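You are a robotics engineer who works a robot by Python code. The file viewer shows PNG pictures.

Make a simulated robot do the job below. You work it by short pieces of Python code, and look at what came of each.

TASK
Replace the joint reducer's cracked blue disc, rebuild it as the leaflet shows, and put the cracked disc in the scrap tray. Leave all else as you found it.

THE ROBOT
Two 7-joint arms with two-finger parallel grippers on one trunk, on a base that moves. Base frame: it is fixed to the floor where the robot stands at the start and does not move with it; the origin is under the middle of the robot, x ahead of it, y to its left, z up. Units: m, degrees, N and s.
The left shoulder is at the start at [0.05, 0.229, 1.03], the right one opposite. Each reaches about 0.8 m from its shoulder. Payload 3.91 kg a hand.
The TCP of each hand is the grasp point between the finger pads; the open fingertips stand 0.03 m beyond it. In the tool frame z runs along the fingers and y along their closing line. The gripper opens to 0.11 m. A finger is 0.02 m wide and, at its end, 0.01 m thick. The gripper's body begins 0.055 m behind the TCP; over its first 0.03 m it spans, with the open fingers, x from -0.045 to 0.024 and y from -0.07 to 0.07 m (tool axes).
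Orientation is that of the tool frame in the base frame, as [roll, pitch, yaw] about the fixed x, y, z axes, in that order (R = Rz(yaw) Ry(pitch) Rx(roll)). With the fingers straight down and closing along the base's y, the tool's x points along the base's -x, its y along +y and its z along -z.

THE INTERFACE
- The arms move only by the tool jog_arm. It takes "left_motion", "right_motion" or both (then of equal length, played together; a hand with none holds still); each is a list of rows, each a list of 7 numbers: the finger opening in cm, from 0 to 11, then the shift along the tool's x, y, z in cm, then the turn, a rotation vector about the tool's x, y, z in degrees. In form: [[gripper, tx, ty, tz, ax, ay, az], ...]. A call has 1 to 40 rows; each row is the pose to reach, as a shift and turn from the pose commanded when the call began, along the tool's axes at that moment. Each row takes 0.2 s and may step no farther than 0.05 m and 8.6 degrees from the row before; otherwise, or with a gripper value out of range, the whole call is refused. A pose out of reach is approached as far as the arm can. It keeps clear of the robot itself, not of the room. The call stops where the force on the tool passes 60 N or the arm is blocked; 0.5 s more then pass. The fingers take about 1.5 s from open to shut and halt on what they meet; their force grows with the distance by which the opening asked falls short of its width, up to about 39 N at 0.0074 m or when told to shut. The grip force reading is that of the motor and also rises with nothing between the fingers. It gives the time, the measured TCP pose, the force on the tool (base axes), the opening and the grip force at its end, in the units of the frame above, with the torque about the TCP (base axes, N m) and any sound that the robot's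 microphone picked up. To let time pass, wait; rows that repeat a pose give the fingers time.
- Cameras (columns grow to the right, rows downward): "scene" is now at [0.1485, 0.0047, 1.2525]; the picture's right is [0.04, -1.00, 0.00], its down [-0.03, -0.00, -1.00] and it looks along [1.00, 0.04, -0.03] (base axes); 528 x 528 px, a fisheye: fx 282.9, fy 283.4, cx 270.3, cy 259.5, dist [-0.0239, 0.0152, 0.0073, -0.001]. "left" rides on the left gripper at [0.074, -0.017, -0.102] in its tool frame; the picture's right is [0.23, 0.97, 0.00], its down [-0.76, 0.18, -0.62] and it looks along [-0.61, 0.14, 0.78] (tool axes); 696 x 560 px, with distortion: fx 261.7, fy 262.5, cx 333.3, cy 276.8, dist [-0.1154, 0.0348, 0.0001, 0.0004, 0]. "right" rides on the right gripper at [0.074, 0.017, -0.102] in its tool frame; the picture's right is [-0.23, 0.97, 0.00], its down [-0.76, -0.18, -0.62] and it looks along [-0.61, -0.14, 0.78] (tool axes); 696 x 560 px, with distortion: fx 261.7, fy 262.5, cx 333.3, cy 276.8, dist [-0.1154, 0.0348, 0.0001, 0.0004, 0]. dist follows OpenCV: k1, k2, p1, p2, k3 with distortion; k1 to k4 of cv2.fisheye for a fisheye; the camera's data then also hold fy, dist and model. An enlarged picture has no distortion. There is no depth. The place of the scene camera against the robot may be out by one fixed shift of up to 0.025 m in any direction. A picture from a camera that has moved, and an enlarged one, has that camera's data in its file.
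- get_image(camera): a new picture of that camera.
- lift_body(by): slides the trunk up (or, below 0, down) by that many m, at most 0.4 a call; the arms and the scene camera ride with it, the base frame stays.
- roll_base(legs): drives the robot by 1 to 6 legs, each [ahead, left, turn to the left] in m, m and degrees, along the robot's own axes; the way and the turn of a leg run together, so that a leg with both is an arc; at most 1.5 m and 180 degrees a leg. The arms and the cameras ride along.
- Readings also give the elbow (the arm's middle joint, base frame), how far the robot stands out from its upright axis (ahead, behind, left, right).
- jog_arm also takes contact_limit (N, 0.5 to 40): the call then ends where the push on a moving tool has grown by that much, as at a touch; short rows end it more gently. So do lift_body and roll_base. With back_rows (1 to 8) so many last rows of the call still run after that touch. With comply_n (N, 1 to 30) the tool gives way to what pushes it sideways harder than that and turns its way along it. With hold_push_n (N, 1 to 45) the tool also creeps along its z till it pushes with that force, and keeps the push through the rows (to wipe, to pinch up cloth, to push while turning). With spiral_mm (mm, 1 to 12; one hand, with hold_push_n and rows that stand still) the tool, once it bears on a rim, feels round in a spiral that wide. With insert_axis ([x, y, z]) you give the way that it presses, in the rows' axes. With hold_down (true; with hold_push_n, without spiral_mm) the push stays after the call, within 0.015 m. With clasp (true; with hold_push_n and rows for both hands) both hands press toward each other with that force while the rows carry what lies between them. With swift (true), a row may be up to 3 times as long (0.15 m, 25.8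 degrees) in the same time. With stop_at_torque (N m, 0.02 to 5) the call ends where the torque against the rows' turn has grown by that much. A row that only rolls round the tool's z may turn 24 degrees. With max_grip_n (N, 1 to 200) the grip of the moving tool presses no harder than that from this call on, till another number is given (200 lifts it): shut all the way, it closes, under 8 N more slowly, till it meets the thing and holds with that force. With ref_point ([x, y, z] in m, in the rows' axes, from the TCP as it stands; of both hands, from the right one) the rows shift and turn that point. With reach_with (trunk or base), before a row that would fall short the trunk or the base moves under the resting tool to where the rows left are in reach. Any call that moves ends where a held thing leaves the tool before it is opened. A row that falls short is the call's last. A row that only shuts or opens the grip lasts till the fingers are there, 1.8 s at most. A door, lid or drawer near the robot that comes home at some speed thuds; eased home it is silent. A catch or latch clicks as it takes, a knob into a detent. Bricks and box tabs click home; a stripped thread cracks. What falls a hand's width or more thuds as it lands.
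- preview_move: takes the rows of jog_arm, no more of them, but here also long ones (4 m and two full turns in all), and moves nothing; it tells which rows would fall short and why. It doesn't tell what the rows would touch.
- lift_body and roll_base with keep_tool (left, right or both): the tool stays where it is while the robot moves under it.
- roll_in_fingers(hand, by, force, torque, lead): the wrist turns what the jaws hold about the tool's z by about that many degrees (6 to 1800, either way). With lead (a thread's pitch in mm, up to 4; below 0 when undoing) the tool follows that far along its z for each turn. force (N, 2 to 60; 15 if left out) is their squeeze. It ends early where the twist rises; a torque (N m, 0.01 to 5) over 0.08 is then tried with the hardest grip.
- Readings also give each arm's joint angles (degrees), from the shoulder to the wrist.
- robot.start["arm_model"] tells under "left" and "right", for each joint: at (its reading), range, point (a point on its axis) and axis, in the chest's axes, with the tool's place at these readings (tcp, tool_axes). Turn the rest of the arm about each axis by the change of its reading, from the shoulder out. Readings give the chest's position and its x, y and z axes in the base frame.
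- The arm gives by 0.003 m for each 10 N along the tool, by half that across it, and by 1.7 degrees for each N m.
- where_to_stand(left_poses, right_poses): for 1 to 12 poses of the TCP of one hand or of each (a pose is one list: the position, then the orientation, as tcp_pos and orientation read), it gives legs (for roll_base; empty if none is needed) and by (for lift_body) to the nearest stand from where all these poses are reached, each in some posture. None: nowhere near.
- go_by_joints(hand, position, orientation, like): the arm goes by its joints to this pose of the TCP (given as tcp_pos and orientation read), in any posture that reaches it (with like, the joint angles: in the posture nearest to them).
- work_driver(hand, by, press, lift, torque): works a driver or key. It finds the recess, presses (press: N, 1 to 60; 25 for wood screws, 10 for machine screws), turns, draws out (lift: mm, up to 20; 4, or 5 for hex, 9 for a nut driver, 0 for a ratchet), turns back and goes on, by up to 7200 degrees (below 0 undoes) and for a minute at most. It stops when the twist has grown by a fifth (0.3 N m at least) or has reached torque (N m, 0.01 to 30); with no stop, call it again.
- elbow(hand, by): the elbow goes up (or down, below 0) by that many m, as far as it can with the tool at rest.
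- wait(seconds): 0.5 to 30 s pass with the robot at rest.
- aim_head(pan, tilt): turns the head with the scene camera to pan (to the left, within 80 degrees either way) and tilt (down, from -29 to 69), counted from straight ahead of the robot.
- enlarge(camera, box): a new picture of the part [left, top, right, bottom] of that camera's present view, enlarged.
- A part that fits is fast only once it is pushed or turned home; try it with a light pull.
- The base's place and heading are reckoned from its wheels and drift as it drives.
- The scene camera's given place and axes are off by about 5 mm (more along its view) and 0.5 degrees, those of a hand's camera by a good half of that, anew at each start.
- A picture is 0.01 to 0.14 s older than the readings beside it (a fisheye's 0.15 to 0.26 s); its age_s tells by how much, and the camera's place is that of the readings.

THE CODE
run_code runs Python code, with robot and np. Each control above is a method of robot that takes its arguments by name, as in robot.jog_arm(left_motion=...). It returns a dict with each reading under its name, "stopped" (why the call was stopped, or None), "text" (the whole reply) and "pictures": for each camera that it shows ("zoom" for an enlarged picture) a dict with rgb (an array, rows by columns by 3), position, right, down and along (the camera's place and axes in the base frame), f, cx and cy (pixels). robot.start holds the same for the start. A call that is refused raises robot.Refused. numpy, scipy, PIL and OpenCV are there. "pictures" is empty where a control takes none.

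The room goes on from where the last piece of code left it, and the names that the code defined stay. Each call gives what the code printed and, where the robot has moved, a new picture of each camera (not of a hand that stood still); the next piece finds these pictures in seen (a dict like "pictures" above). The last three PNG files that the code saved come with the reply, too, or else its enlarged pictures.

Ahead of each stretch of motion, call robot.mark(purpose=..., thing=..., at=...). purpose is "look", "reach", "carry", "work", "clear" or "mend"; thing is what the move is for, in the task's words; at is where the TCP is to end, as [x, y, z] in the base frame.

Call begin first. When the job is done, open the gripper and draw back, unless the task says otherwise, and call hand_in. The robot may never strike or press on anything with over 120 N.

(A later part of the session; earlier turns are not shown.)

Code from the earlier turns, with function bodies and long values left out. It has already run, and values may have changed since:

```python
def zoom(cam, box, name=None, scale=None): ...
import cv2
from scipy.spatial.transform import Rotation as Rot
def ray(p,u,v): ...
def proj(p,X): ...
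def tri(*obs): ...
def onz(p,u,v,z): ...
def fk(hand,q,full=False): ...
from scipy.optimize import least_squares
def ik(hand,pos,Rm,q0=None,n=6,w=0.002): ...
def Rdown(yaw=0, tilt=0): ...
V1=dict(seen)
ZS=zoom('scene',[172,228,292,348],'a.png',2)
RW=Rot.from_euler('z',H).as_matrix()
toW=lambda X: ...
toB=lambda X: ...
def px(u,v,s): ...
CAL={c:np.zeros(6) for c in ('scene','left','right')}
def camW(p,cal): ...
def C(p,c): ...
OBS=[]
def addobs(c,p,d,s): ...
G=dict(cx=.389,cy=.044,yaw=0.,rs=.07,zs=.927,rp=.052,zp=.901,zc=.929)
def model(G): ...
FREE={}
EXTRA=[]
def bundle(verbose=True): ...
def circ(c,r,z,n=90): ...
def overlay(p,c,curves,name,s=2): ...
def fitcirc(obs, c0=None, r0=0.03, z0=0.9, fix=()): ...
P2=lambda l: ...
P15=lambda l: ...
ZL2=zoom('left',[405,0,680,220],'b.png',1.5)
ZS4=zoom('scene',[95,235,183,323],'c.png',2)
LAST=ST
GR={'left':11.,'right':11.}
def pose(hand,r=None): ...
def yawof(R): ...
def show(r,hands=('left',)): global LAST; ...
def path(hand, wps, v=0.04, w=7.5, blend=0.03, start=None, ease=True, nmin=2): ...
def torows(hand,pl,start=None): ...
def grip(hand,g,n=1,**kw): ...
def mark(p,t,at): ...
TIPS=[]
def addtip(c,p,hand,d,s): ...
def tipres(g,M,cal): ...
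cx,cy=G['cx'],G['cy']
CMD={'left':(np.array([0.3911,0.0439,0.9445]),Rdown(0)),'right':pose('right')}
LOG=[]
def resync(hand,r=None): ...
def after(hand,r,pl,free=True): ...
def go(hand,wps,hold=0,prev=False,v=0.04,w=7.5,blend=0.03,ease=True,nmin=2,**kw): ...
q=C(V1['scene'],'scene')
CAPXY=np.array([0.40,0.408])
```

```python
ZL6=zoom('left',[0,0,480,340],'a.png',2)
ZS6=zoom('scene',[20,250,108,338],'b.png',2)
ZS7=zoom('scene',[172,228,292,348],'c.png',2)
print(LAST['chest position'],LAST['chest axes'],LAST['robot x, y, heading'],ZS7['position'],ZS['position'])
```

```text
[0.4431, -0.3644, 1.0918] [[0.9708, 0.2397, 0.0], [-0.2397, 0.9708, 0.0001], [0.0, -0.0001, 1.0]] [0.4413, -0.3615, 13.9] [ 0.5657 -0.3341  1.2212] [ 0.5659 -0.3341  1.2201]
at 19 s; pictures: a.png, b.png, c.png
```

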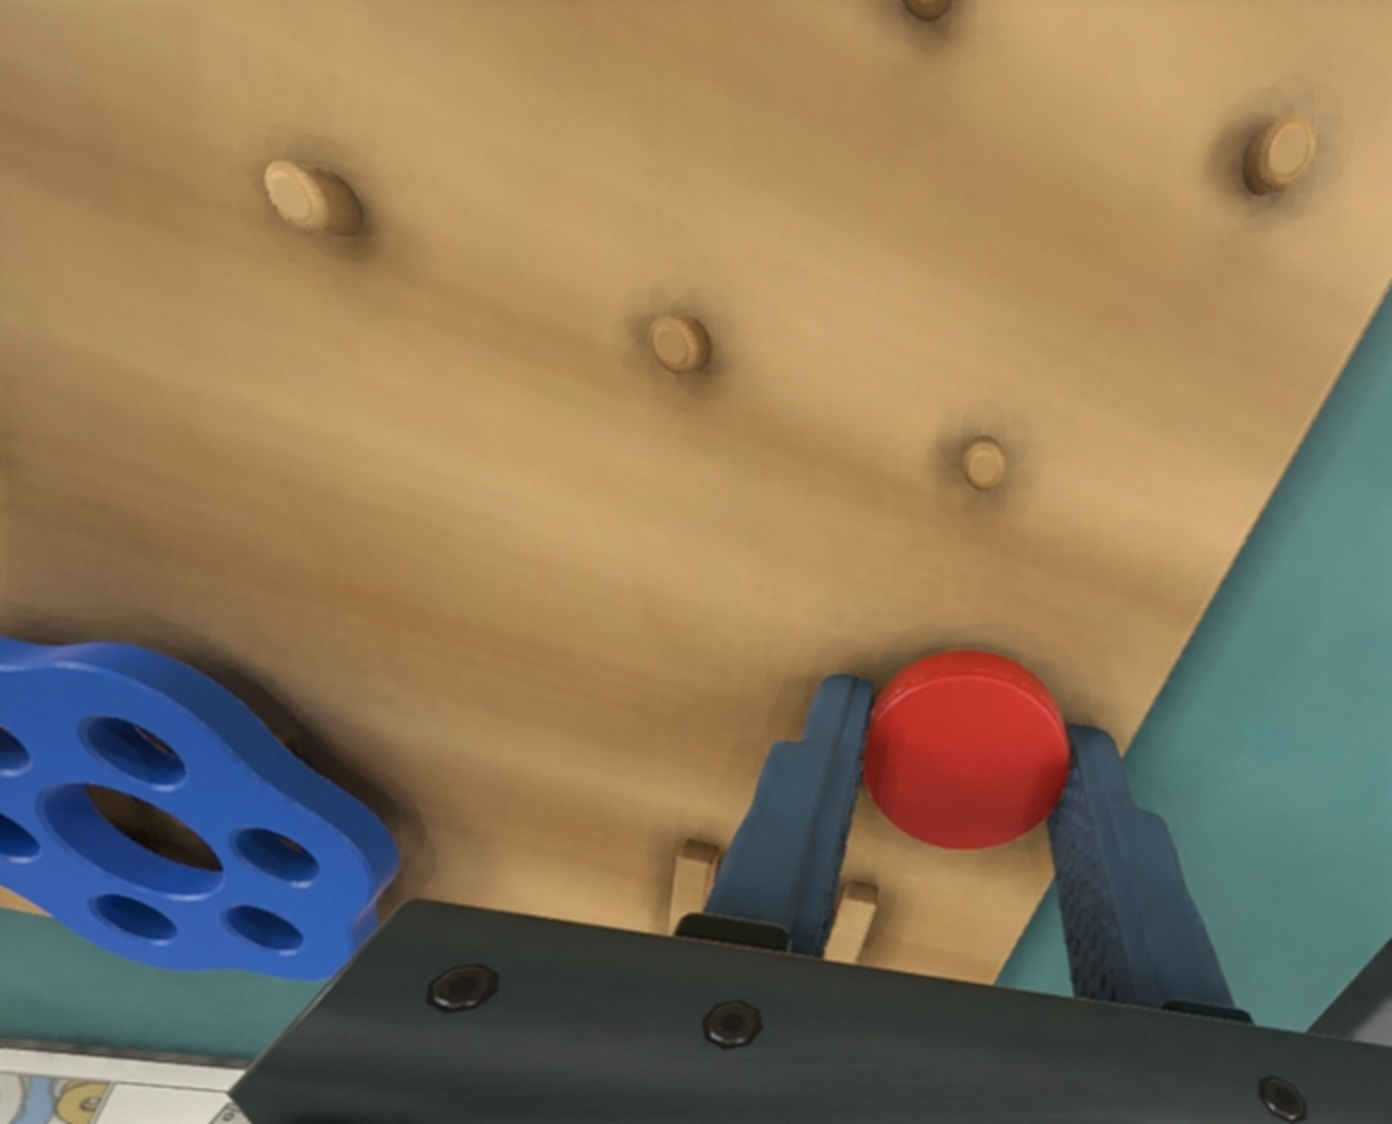

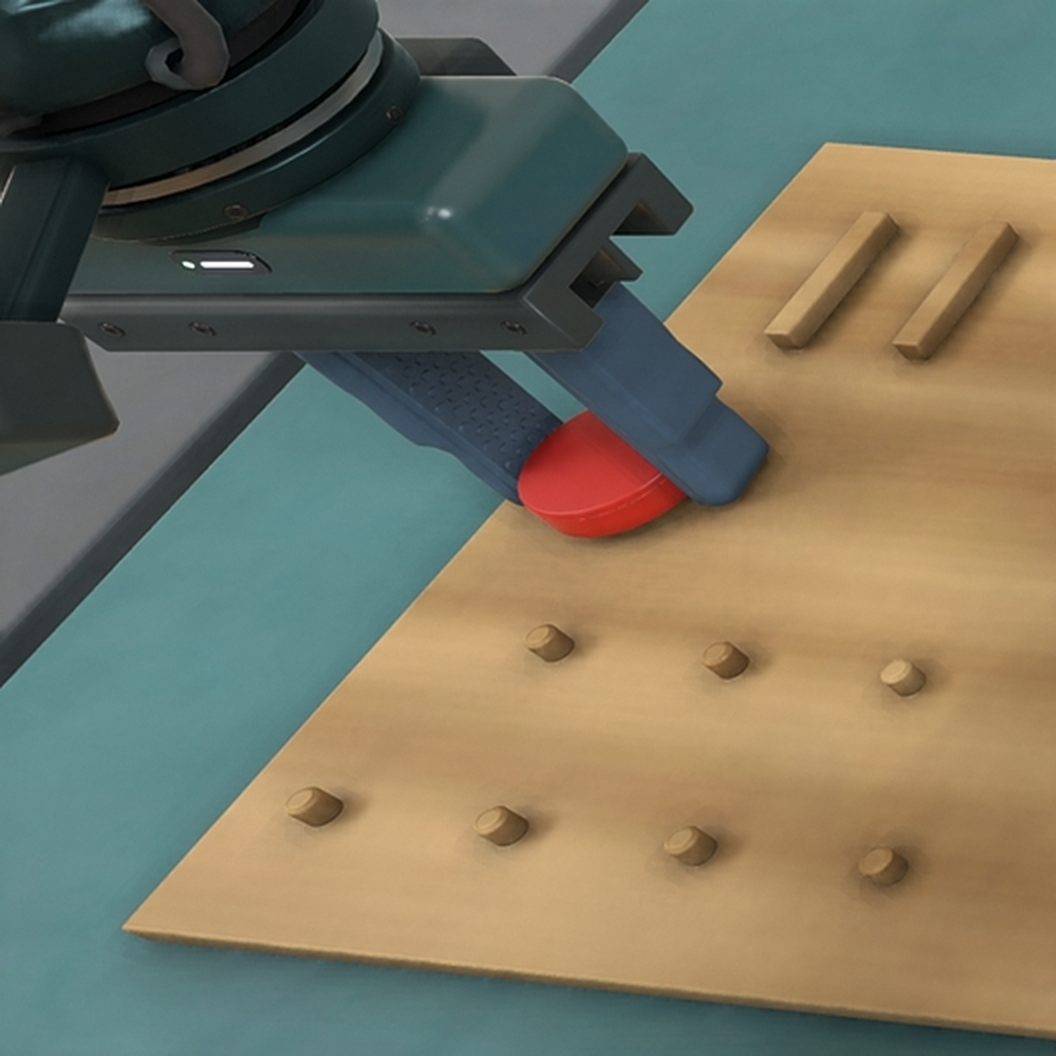

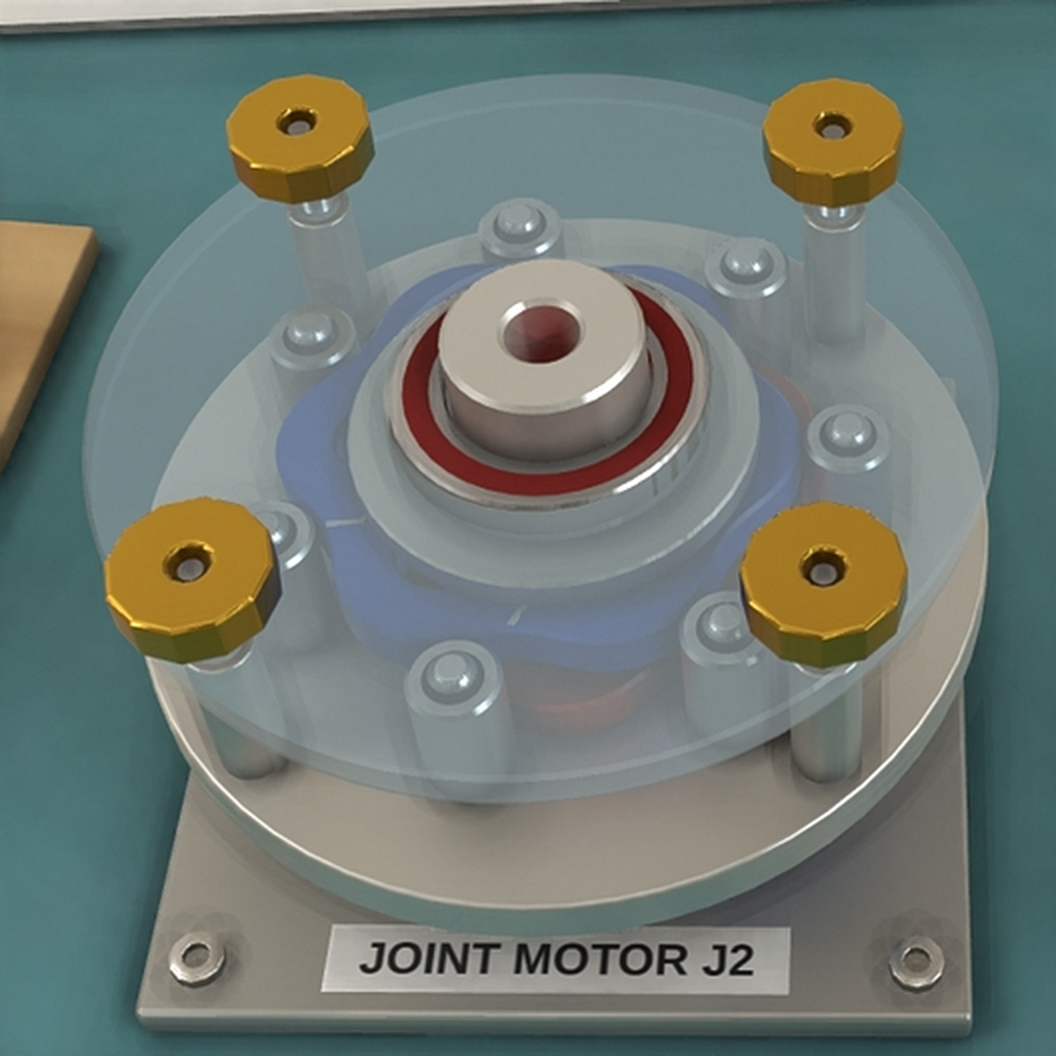

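```python
def fixS(p):
    p=dict(p)
    for k in ('position','right','down','along'): p[k]=ZS[k]
    return p
def bundle(verbose=True):
    gk=list(G);M0=model(G)
    names={}
    for c,p,d in OBS:
        for k in d:
            if k not in M0: names.setdefault(k,[]).append((C(p,c),*d[k]))
    names={k:v for k,v in names.items() if max(np.linalg.norm(a[0]['position']-v[0][0]['position']) for a in v)>.02};fk_=list(names)
    key=lambda c,p:(c,)+tuple(np.round(p['position'],4)) if c!='scene' else ('scene',)
    keys=sorted({key(c,p) for c,p,d in OBS}|{key(t[0],t[1]) for t in TIPS})
    tkeys=sorted({tuple(t[2][0].round(4)) for t in TIPS if t[0]=='scene'})
    x0=np.r_[[G[k] for k in gk],np.concatenate([CAL[c] for c in CAL]),np.zeros(6*len(keys)+3*len(tkeys)),np.concatenate([tri(*names[k])[0] for k in fk_]) if fk_ else []]
    n1=len(gk);n2=n1+18;n3=n2+6*len(keys);n4=n3+3*len(tkeys)
    def res(x,out=False):
        g=dict(zip(gk,x[:n1]));cal=dict(zip(CAL,x[n1:n2].reshape(3,6)));nz=dict(zip(keys,x[n2:n3].reshape(-1,6)));tz=dict(zip(tkeys,x[n3:n4].reshape(-1,3)))
        M=model(g);M.update(zip(fk_,x[n4:].reshape(-1,3)));R=[];rep=[]
        for (c,p,d) in OBS:
            q=camW(fixS(p),cal[c]) if c=='scene' else camW(p,cal[c]+nz[key(c,p)]);ks=[k for k in d if k in M]
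            if not ks: continue
            dd=proj(q,[M[k] for k in ks])-np.array([d[k] for k in ks]);R.append(dd.ravel()/1.0);rep.append((c,float(np.abs(dd).max().round(1)),ks[np.abs(dd).max(1).argmax()]))
        for e in nz.values(): R.append(e/np.r_[[.0007]*3,[.002]*3])
        for e in tz.values(): R.append(e/.0008)
        R.append(cal['scene']/np.r_[[.015]*3,[.007]*3])
        for c in ('left','right'): R.append(cal[c]/np.r_[.002,.002,.003,[.004]*3])
        R.append([(g['fx']-.0095)/.001,(g['fz']-.03)/.002,g['fd']/.001])
        for c,p,(t,Rm),op,(sx,sy),uv in TIPS:
            X=t+Rm@np.array([sx*g['fx'],sy*(op/2+g['fd']),g['fz']])
            if c=='scene': X=X+tz[tuple(t.round(4))];p=fixS(p)
            R.append((proj(camW(p,cal[c]),X)[0]-uv)/1.5)
        for f in EXTRA: R.append(np.atleast_1d(f(g,M,cal)))
        return (g,cal,M,rep,nz,tz) if out else np.concatenate(R)
    s=least_squares(res,x0,x_scale=0.001,loss='soft_l1',f_scale=2,max_nfev=30)
    g,cal,M,rep,nz,tz=res(s.x,True);G.update(g);CAL.update(cal);FREE.update({k:M[k] for k in fk_})
    if verbose:
        cov=np.linalg.pinv(s.jac.T@s.jac);sd=np.sqrt(np.diag(cov))
        print({k:(round(float(v),4),round(float(e),4)) for k,v,e in zip(gk,s.x,sd)});print({c:(v[:3].round(4),np.degrees(v[3:]).round(2)) for c,v in CAL.items()});print(rep)
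        for k,v in nz.items(): print(k[0],np.array(k[1:]),(v[:3]*1000).round(1),np.degrees(v[3:]).round(2))
        print([(v*1000).round(1) for v in tz.values()])
EXTRA[:]=EXTRA[:1]
addobs('left',ZL6,dict(g5=(294,195),g6=(672,343),g7=(984,464),g4=(1290,150),d0=(130,841),d2=(134,751),d3=(275,856),d4=(263,928),d5=(134,918)),2)
addobs('scene',ZS6,dict(g5=(894,675),g6=(716,657),g7=(539,639),g4=(299,803),g3=(489,823),g2=(679,843),g1=(873,863),lbNL=(122,927),lbFL=(827,143)),2)
bundle()
for k in ('lbFR','lbNR','lbNL','d0','g1','g5','g7'): print(k,FREE[k])
```

```text
{'cx': (0.3904, 0.0011), 'cy': (0.044, 0.0005), 'yaw': (-0.0096, 0.0021), 'rs': (0.069, 0.0002), 'zs': (0.9268, 0.0018), 'rp': (0.052, 0.0002), 'zp': (0.9005, 0.0018), 'zc': (0.9279, 0.0019), 'fx': (0.0092, 0.0003), 'fz': (0.0296, 0.0015), 'fd': (0.0008, 0.0004)}
{'scene': (array([ 0.0097, -0.0055,  0.0044]), array([0.39, 0.48, 0.03])), 'left': (array([-0.0005, -0.    ,  0.0038]), array([-0.05,  0.17, -0.06])), 'right': (array([-0.0002,  0.0005, -0.0013]), array([-0.28, -0.06, -0.05]))}
[('scene', 2.1, 'p5'), ('right', 2.6, 'p5'), ('left', 1.1, 'p4'), ('scene', 2.3, 'lbNR'), ('left', 1.2, 'g1'), ('scene', 1.0, 'rbNL'), ('right', 2.2, 'p0'), ('left', 0.5, 'd0'), ('scene', 0.7, 'lbFR'), ('left', 1.6, 'p4'), ('left', 1.0, 'g1'), ('scene', 2.3, 'FR'), ('left', 0.6, 'g5'), ('scene', 0.9, 'g5')]
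left [0.6643 0.0926 0.9594] [ 0.3 -0.1  0.4] [-0.02  0.05 -0.05]
left [ 0.7393 -0.2612  1.0971] [-0.2  0.3 -0.2] [-0.    0.04 -0.03]
left [ 0.8461 -0.2517  1.2856] [ 0.  -1.4  0.1] [ 0.06 -0.04  0.08]
right [ 0.7922 -0.5528  1.2825] [-0.   0.1 -0.1] [-0.06 -0.01 -0.01]
scene [] [-0.  0.  0.] [ 0.  0. -0.]
[array([0.6, 0. , 0.9])]
lbFR [0.5098 0.1698 0.8259]
lbNR [0.2523 0.1953 0.8268]
lbNL [0.2784 0.4538 0.8259]
d0 [0.4565 0.2401 0.8438]
g1 [0.29   0.2836 0.8328]
g5 [0.3383 0.3025 0.8329]
g7 [0.348  0.3982 0.8327]
at 19 s; pictures: none, as the robot has not moved
```

```python
CAPPARK=CMD['left'][0].copy()
M=model(G);print({k:M[k] for k in ('NL','NR','FL','FR')})
mark('clear','red cap',[*CAPXY,0.90])
grip('left',5.0)
mark('reach','near-left thumb nut',[*M['NL'][:2],0.948])
go('left',[([*CAPXY,0.94],Rdown(0)),([M['NL'][0],M['NL'][1]+0.07,0.99],None,3.8),([*M['NL'][:2],0.99],),([*M['NL'][:2],0.968],)],blend=0.04,hold=1)
def rect(p,c,ctr,z,half=0.03,res=0.0001,q=None):
    q=q or C(p,c);n=int(round(2*half/res));a=(np.arange(n)-(n-1)/2)*res
    X=np.stack([ctr[0]-a[:,None]+0*a[None,:],ctr[1]-a[None,:]+0*a[:,None],np.full((n,n),z)],-1)
    uv=proj(q,X.reshape(-1,3)).reshape(n,n,2).astype(np.float32)
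    return cv2.remap(p['rgb'],uv[...,0],uv[...,1],cv2.INTER_CUBIC)
def zoomat(c,X,rad,name=None,s=2):
    p=robot.get_image(camera=c)['pictures'][c];q=C(p,c)
    uv=proj(q,[np.array(X)+d for d in rad*np.array([[1,0,0],[-1,0,0],[0,1,0],[0,-1,0]])]);m=proj(q,X)[0];h=max(np.abs(uv-m).max(),44)
    Hh,Ww=p['rgb'].shape[:2]
    z=zoom(c,[max(0,m[0]-h),max(0,m[1]-h),min(Ww,m[0]+h),min(Hh,m[1]+h)],name,s)
    return fixS(z) if c=='scene' else z
ZA=zoomat('left',M['NL'],0.03,'a.png')
ZB=zoomat('scene',M['NL'],0.03,'b.png')
```

```text
{'NL': array([0.3421, 0.0932, 0.9268]), 'NR': array([ 0.3412, -0.0043,  0.9268]), 'FL': array([0.4396, 0.0922, 0.9268]), 'FR': array([ 0.4387, -0.0053,  0.9268])}
t 19.2 stopped None
  left p [0.4004 0.4081 0.8579] zax [  0.1   -0.4  -57.29] yaw 0.13 F [ 0.  -0.2  0.4] T [ 0.02 -0.01  0.  ] open 0.0498 gf 0.2 q [99.8, 78.6, -109.1, 106.7, -90.5, 80.2, -152.2]
   {'left_mean force': [-0.01, -0.11, 0.22], 'right_mean force': [-0.07, 0.23, -0.09], "left joints allow a turn about the tool's z of": [20.0, -320.0]}
t 22.5 stopped None
  left p [0.3411 0.093  0.9673] zax [  0.2  -0.  -57.3] yaw -0.07 F [-0.7  0.3 -0.1] T [-0.   -0.01  0.02] open 0.0378 gf 0.0 q [110.1, 34.8, -97.5, 122.6, -74.1, 84.7, -94.0]
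   {"left joints allow a turn about the tool's z of": [80.0, -300.0]}
   meas-cmd [-0.97 -0.15 -0.7  -0.   -0.2  -0.07]
at 22 s; pictures: scene, left, a.png, b.png
```

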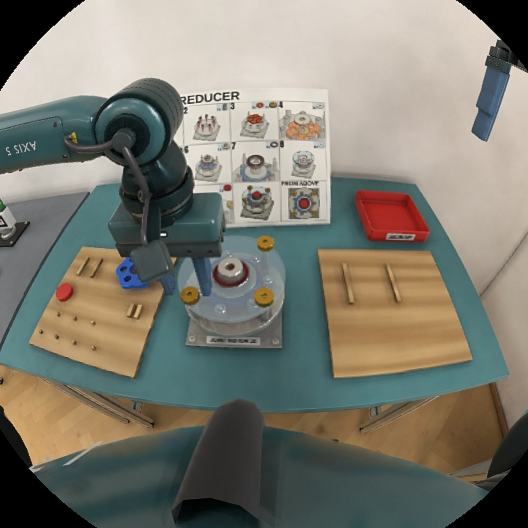

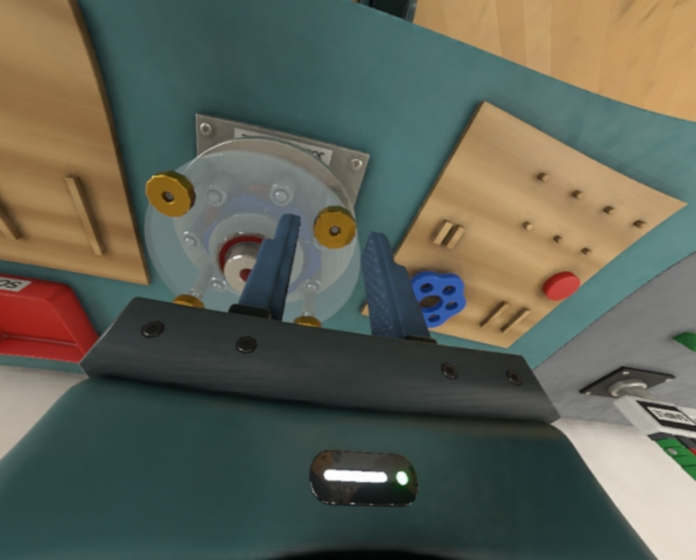

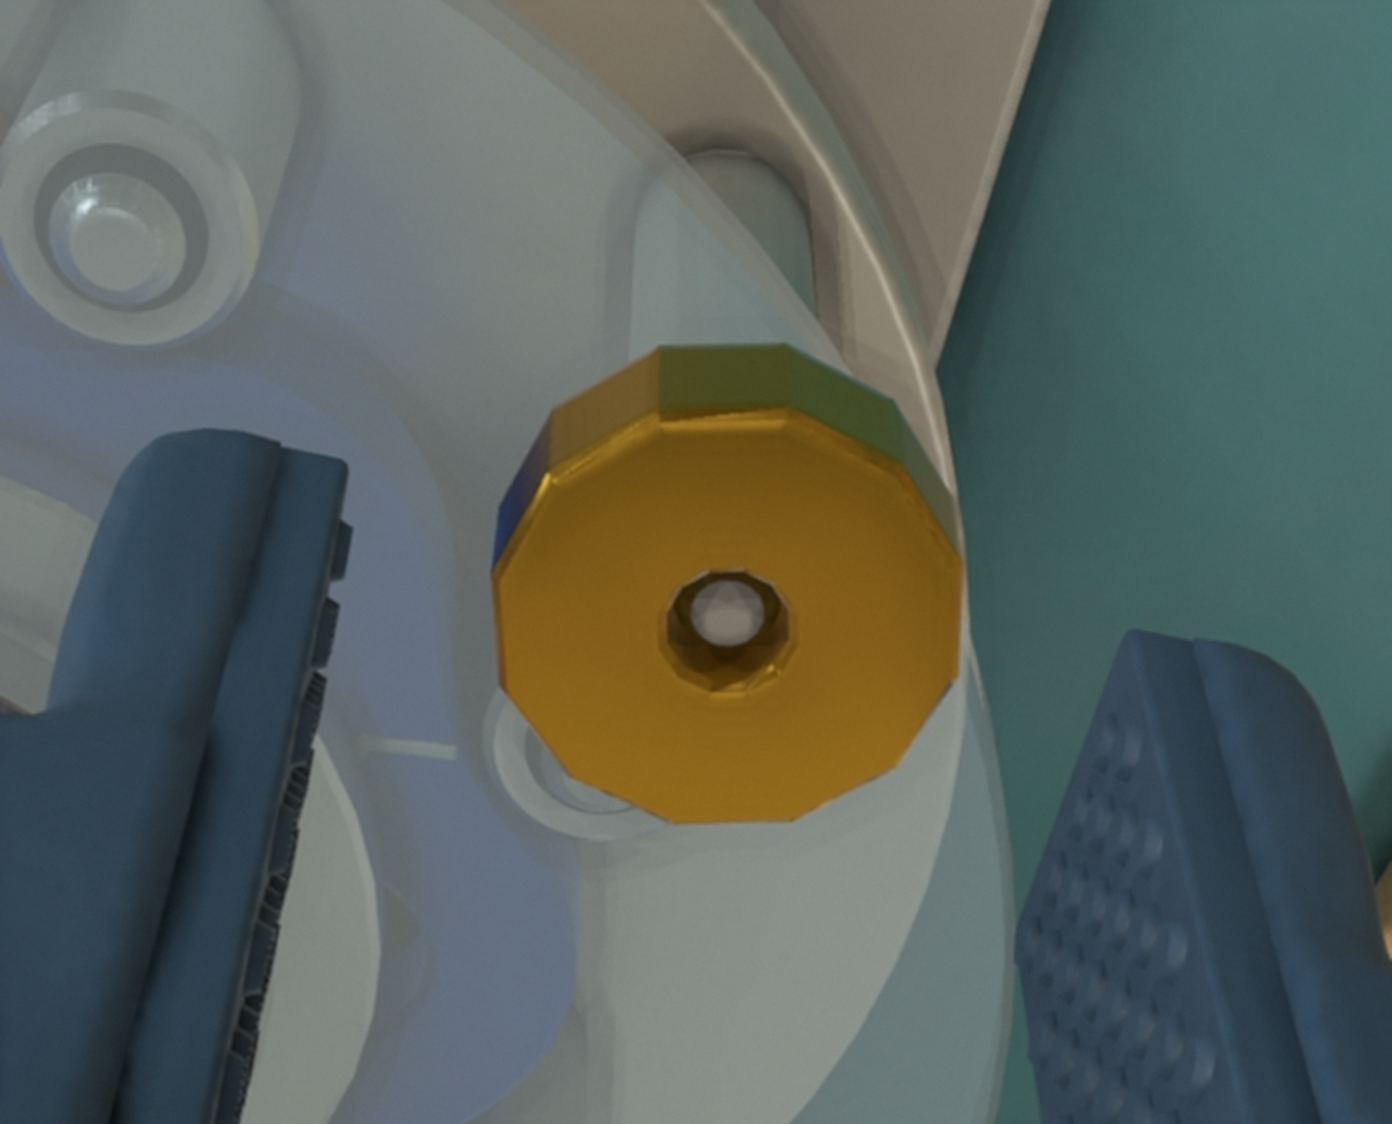

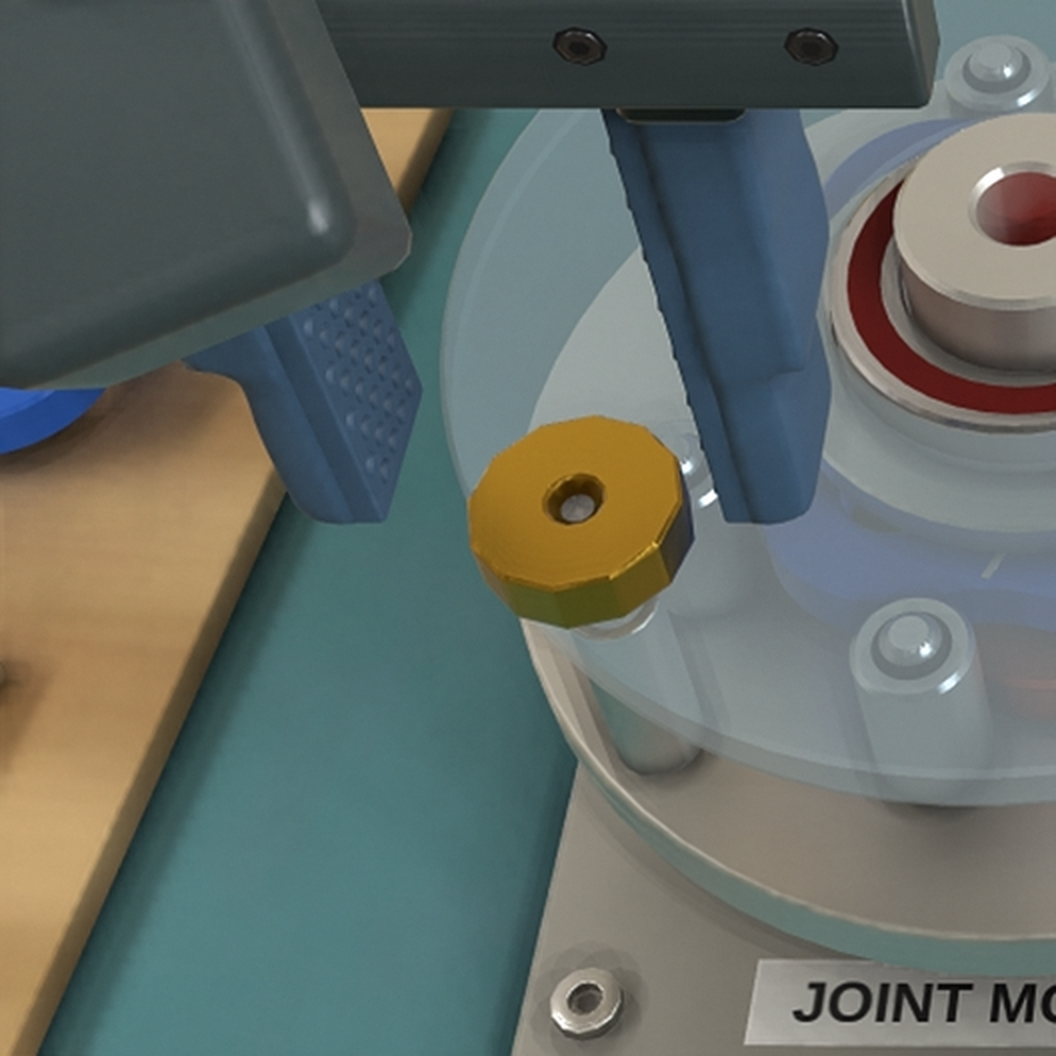

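```python
qa=C(ZA,'left');qb=C(ZB,'scene')
T=lambda a,b: tri((qa,*px(*a,2)),(qb,*px(*b,2)))
t1=T((346,461),(728,521));t2=T((1131,629),(385,521));t3=T((1014,950),(422,387));s=T((727,611),(577,507));h=T((728,632),(574,497))
print(t1,t2,t3,s,h,sep='\n')
mid=(t1[0]+t3[0])/2;print('tip mid',mid,'stud-mid',s[0]-mid)
addobs('left',ZA,dict(NL=(727,611),p5=(118,246)),2);addobs('scene',ZB,dict(NL=(577,507),p5=(910,636),p2=(994,61)),2)
addtip('left',ZA,'left',{(1,-1):(346,461),(1,1):(1131,629),(-1,1):(1014,950)},2)
addtip('scene',ZB,'left',{(1,-1):(728,521),(1,1):(385,521),(-1,1):(422,387)},2)
bundle()
```

```text
(array([0.3378, 0.0737, 0.9297]), [0.0003, 0.0003])
(array([0.3408, 0.117 , 0.9248]), [0.0003, 0.0003])
(array([0.3663, 0.1192, 0.9189]), [0.0004, 0.0004])
(array([0.3482, 0.0962, 0.9178]), [0.0002, 0.0002])
(array([0.3488, 0.0964, 0.9191]), [0.0002, 0.0002])
tip mid [0.3521 0.0964 0.9243] stud-mid [-0.0039 -0.0002 -0.0066]
{'cx': (0.388, 0.0009), 'cy': (0.0441, 0.0004), 'yaw': (-0.0091, 0.002), 'rs': (0.0689, 0.0002), 'zs': (0.9279, 0.0017), 'rp': (0.0519, 0.0001), 'zp': (0.9022, 0.0017), 'zc': (0.9293, 0.0017), 'fx': (0.01, 0.0002), 'fz': (0.0293, 0.0015), 'fd': (0.0011, 0.0002)}
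{'scene': (array([ 0.0098, -0.0048,  0.0024]), array([0.36, 0.44, 0.04])), 'left': (array([-0.0004, -0.0019,  0.0014]), array([ 0.01,  0.16, -0.01])), 'right': (array([-0.0002, -0.0003, -0.0027]), array([-0.2 , -0.03, -0.06]))}
[('scene', 1.8, 'p3'), ('right', 2.8, 'p5'), ('left', 1.2, 'p4'), ('scene', 2.3, 'lbNR'), ('left', 1.3, 'g1'), ('scene', 1.0, 'rbNL'), ('right', 2.6, 'p0'), ('left', 0.5, 'd0'), ('scene', 0.7, 'lbFR'), ('left', 1.6, 'p2'), ('left', 1.0, 'g1'), ('scene', 2.6, 'FR'), ('left', 0.6, 'd0'), ('scene', 0.8, 'g5'), ('left', 1.8, 'p5'), ('scene', 1.4, 'p2')]
left [0.6643 0.0926 0.9594] [0.5 0.6 0.3] [-0.06  0.06 -0.1 ]
left [ 0.6837 -0.2269  1.0698] [-0.7 -0.5 -0.8] [ 0.11 -0.07  0.1 ]
left [ 0.7393 -0.2612  1.0971] [ 0.2  1.1 -0. ] [-0.07  0.08 -0.07]
left [ 0.8461 -0.2517  1.2856] [ 0.4 -0.9  0.6] [-0.    0.01  0.06]
right [ 0.7922 -0.5528  1.2825] [-0.  -0.  -0.1] [-0.05 -0.01 -0.01]
scene [] [ 0.  0. -0.] [ 0. -0. -0.]
[array([-0.4, -0.9, -0.7]), array([0.4, 0.3, 0.5])]
at 22 s; pictures: none, as the robot has not moved
```

```python
qa=C(ZA,'left');pm,Rm=pose('left')
for zz in (.926,.927,.928): print(zz,onz(qa,*px(727,611,2),zz)-pm)
vs=[(660,412),(790,410),(898,465),(961,561),(957,680),(897,767),(793,821),(676,824),(570,776),(502,686),(493,572),(551,478)]
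for zz in (.927,.928,.929,.930):
    X=np.array([onz(qa,*px(*v,2),zz) for v in vs]);c=X.mean(0);print(zz,c-pm,np.linalg.norm(X-c,axis=1).mean())
d=onz(qa,*px(727,611,2),.927)-pm
tgt=CMD['left'][0][:2]+d[:2];print(tgt)
mark('reach','near-left thumb nut',[*tgt,0.949])
go('left',[([*tgt,0.949],)],v=0.01,hold=2)
grip('left',0,n=4,max_grip_n=15)
ZA2=zoomat('left',[*tgt,0.927],0.03,'a.png')
```

```text
0.926 [ 0.0002  0.0015 -0.0413]
0.927 [-0.0004  0.0014 -0.0403]
0.928 [-0.0009  0.0012 -0.0393]
0.927 [ 0.0005  0.0017 -0.0403] 0.01306969904304816
0.928 [ 0.      0.0016 -0.0393] 0.012976722816454506
0.929 [-0.0005  0.0014 -0.0383] 0.012883746589860854
0.93 [-0.0011  0.0013 -0.0373] 0.012790770363267192
[0.3418 0.0946]
t 23.7 stopped None
  left p [0.3419 0.0946 0.9488] zax [  0.2  -0.  -57.3] yaw -0.07 F [ 0.6 -0.6  0.5] T [-0.05  0.    0.02] open 0.0378 gf 0.1 q [108.0, 34.9, -99.1, 123.4, -77.1, 83.2, -93.4]
   {'left_mean force': [0.06, -0.27, -0.24], 'right_mean force': [0.23, 0.03, 0.3], "left joints allow a turn about the tool's z of": [80.0, -290.0]}
   meas-cmd [ 0.19  0.04 -0.2  -0.   -0.2  -0.07]
t 25.5 stopped None
  left p [0.3419 0.0942 0.9489] zax [  0.2  -0.1 -57.3] yaw -0.07 F [-0.7 -3.2  0.6] T [-0.01  0.    0.  ] open 0.0251 gf 12.7 q [108.0, 34.9, -99.0, 123.5, -77.1, 83.1, -93.4]
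   {'left_mean force': [0.6, -1.85, 0.05], 'right_mean force': [-0.14, -0.06, 0.04], "left joints allow a turn about the tool's z of": [80.0, -290.0]}
at 26 s; pictures: scene, left, a.png
```

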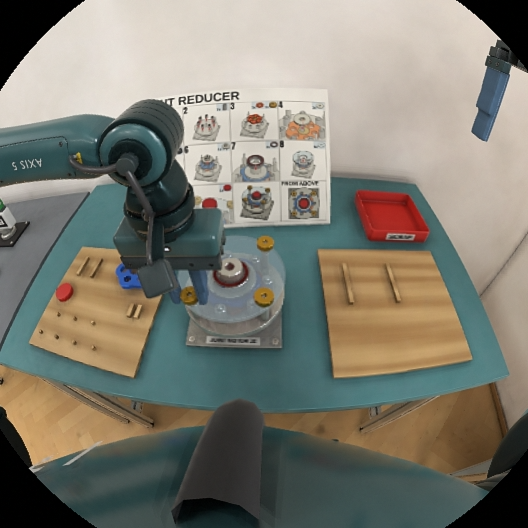

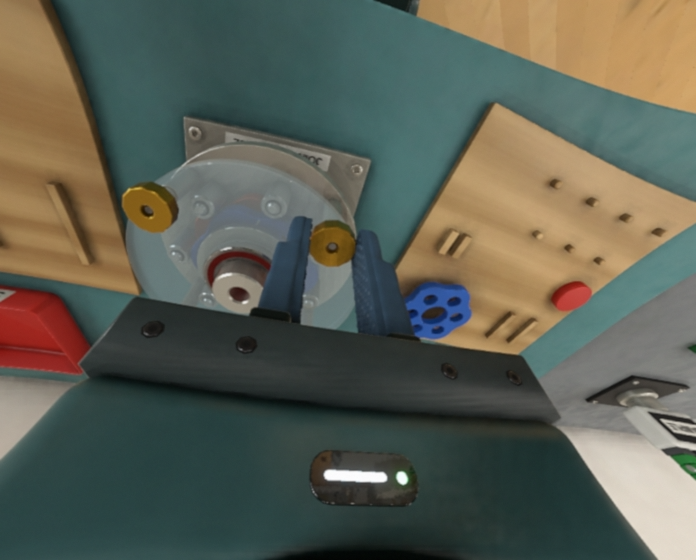

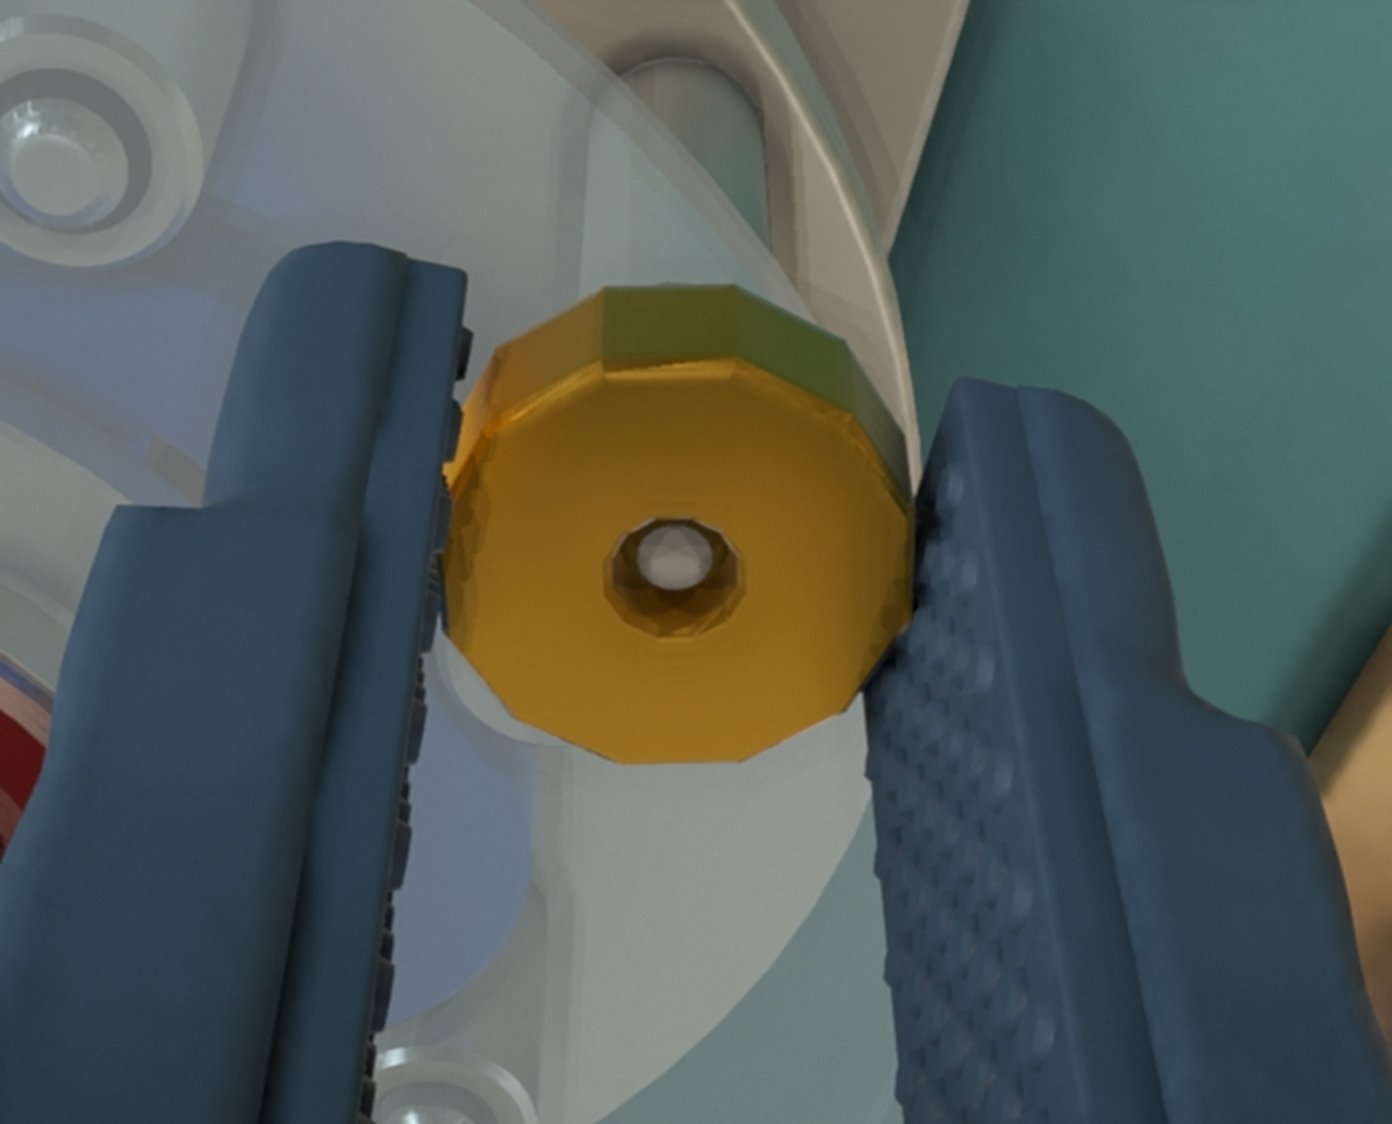

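```python
def Ct(p,c,ps=None):
    # camera in the tool frame
    t,Rm=ps or pose(c);q=C(p,c)
    q.update(position=Rm.T@(q['position']-t),right=Rm.T@q['right'],down=Rm.T@q['down'],along=Rm.T@q['along']);return q
qt=Ct(ZA2,'left');print(qt['position'],qt['along'])
vs=[(604,365),(738,360),(851,415),(915,512),(912,627),(848,712),(742,762),(620,764),(514,716),(446,628),(440,520),(497,428)]
for zz in (.019,.020,.021,.022,.023):
    X=np.array([onz(qt,*px(*v,2),zz) for v in vs]);c=X.mean(0);print(zz,c,np.linalg.norm(X-c,axis=1).mean())
print('tips',onz(qt,*px(467,272,2),.0293),onz(qt,*px(956,378,2),.0293))
NUT0=zoomat('scene',[*tgt,0.927],0.02,'b.png')
mark('work','near-left thumb nut',[*tgt,0.950])
r=robot.roll_in_fingers(hand='left',by=-360,force=25,torque=1.0,lead=-1.0)
show(r)
NUT1=zoomat('scene',[*tgt,0.927],0.02,'c.png')
ZA3=zoomat('left',[*tgt,0.927],0.03,'a.png')
```

```text
[ 0.0751 -0.0185 -0.1   ] [-0.6053  0.1454  0.7826]
0.019 [ 0.002  -0.0013  0.019 ] 0.012761946585815852
0.02 [ 0.0014 -0.0011  0.02  ] 0.01286918822562235
0.021 [ 0.0008 -0.001   0.021 ] 0.012976429865428846
0.022 [ 0.0002 -0.0009  0.022 ] 0.01308367150523534
0.023 [-0.0004 -0.0007  0.023 ] 0.013190913145041836
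tips [ 0.0113 -0.0148  0.0293] [0.0112 0.012  0.0293]
t 48.0 stopped None
  left p [0.3412 0.0942 0.9488] zax [  0.02   0.2  -57.3 ] yaw 174.03 F [-0.1 -0.5  0.1] T [-0.   -0.02 -0.01] open 0.0393 gf 0.2 q [108.3, 34.6, -99.3, 123.3, -76.7, 83.2, 80.6]
   {'left_mean force': [-0.22, 0.01, -0.05], 'right_mean force': [-0.01, 0.36, 0.14], 'fingers rolled': -360.0, 'strokes': 3}
at 48 s; pictures: scene, left, b.png, c.png, a.png
```

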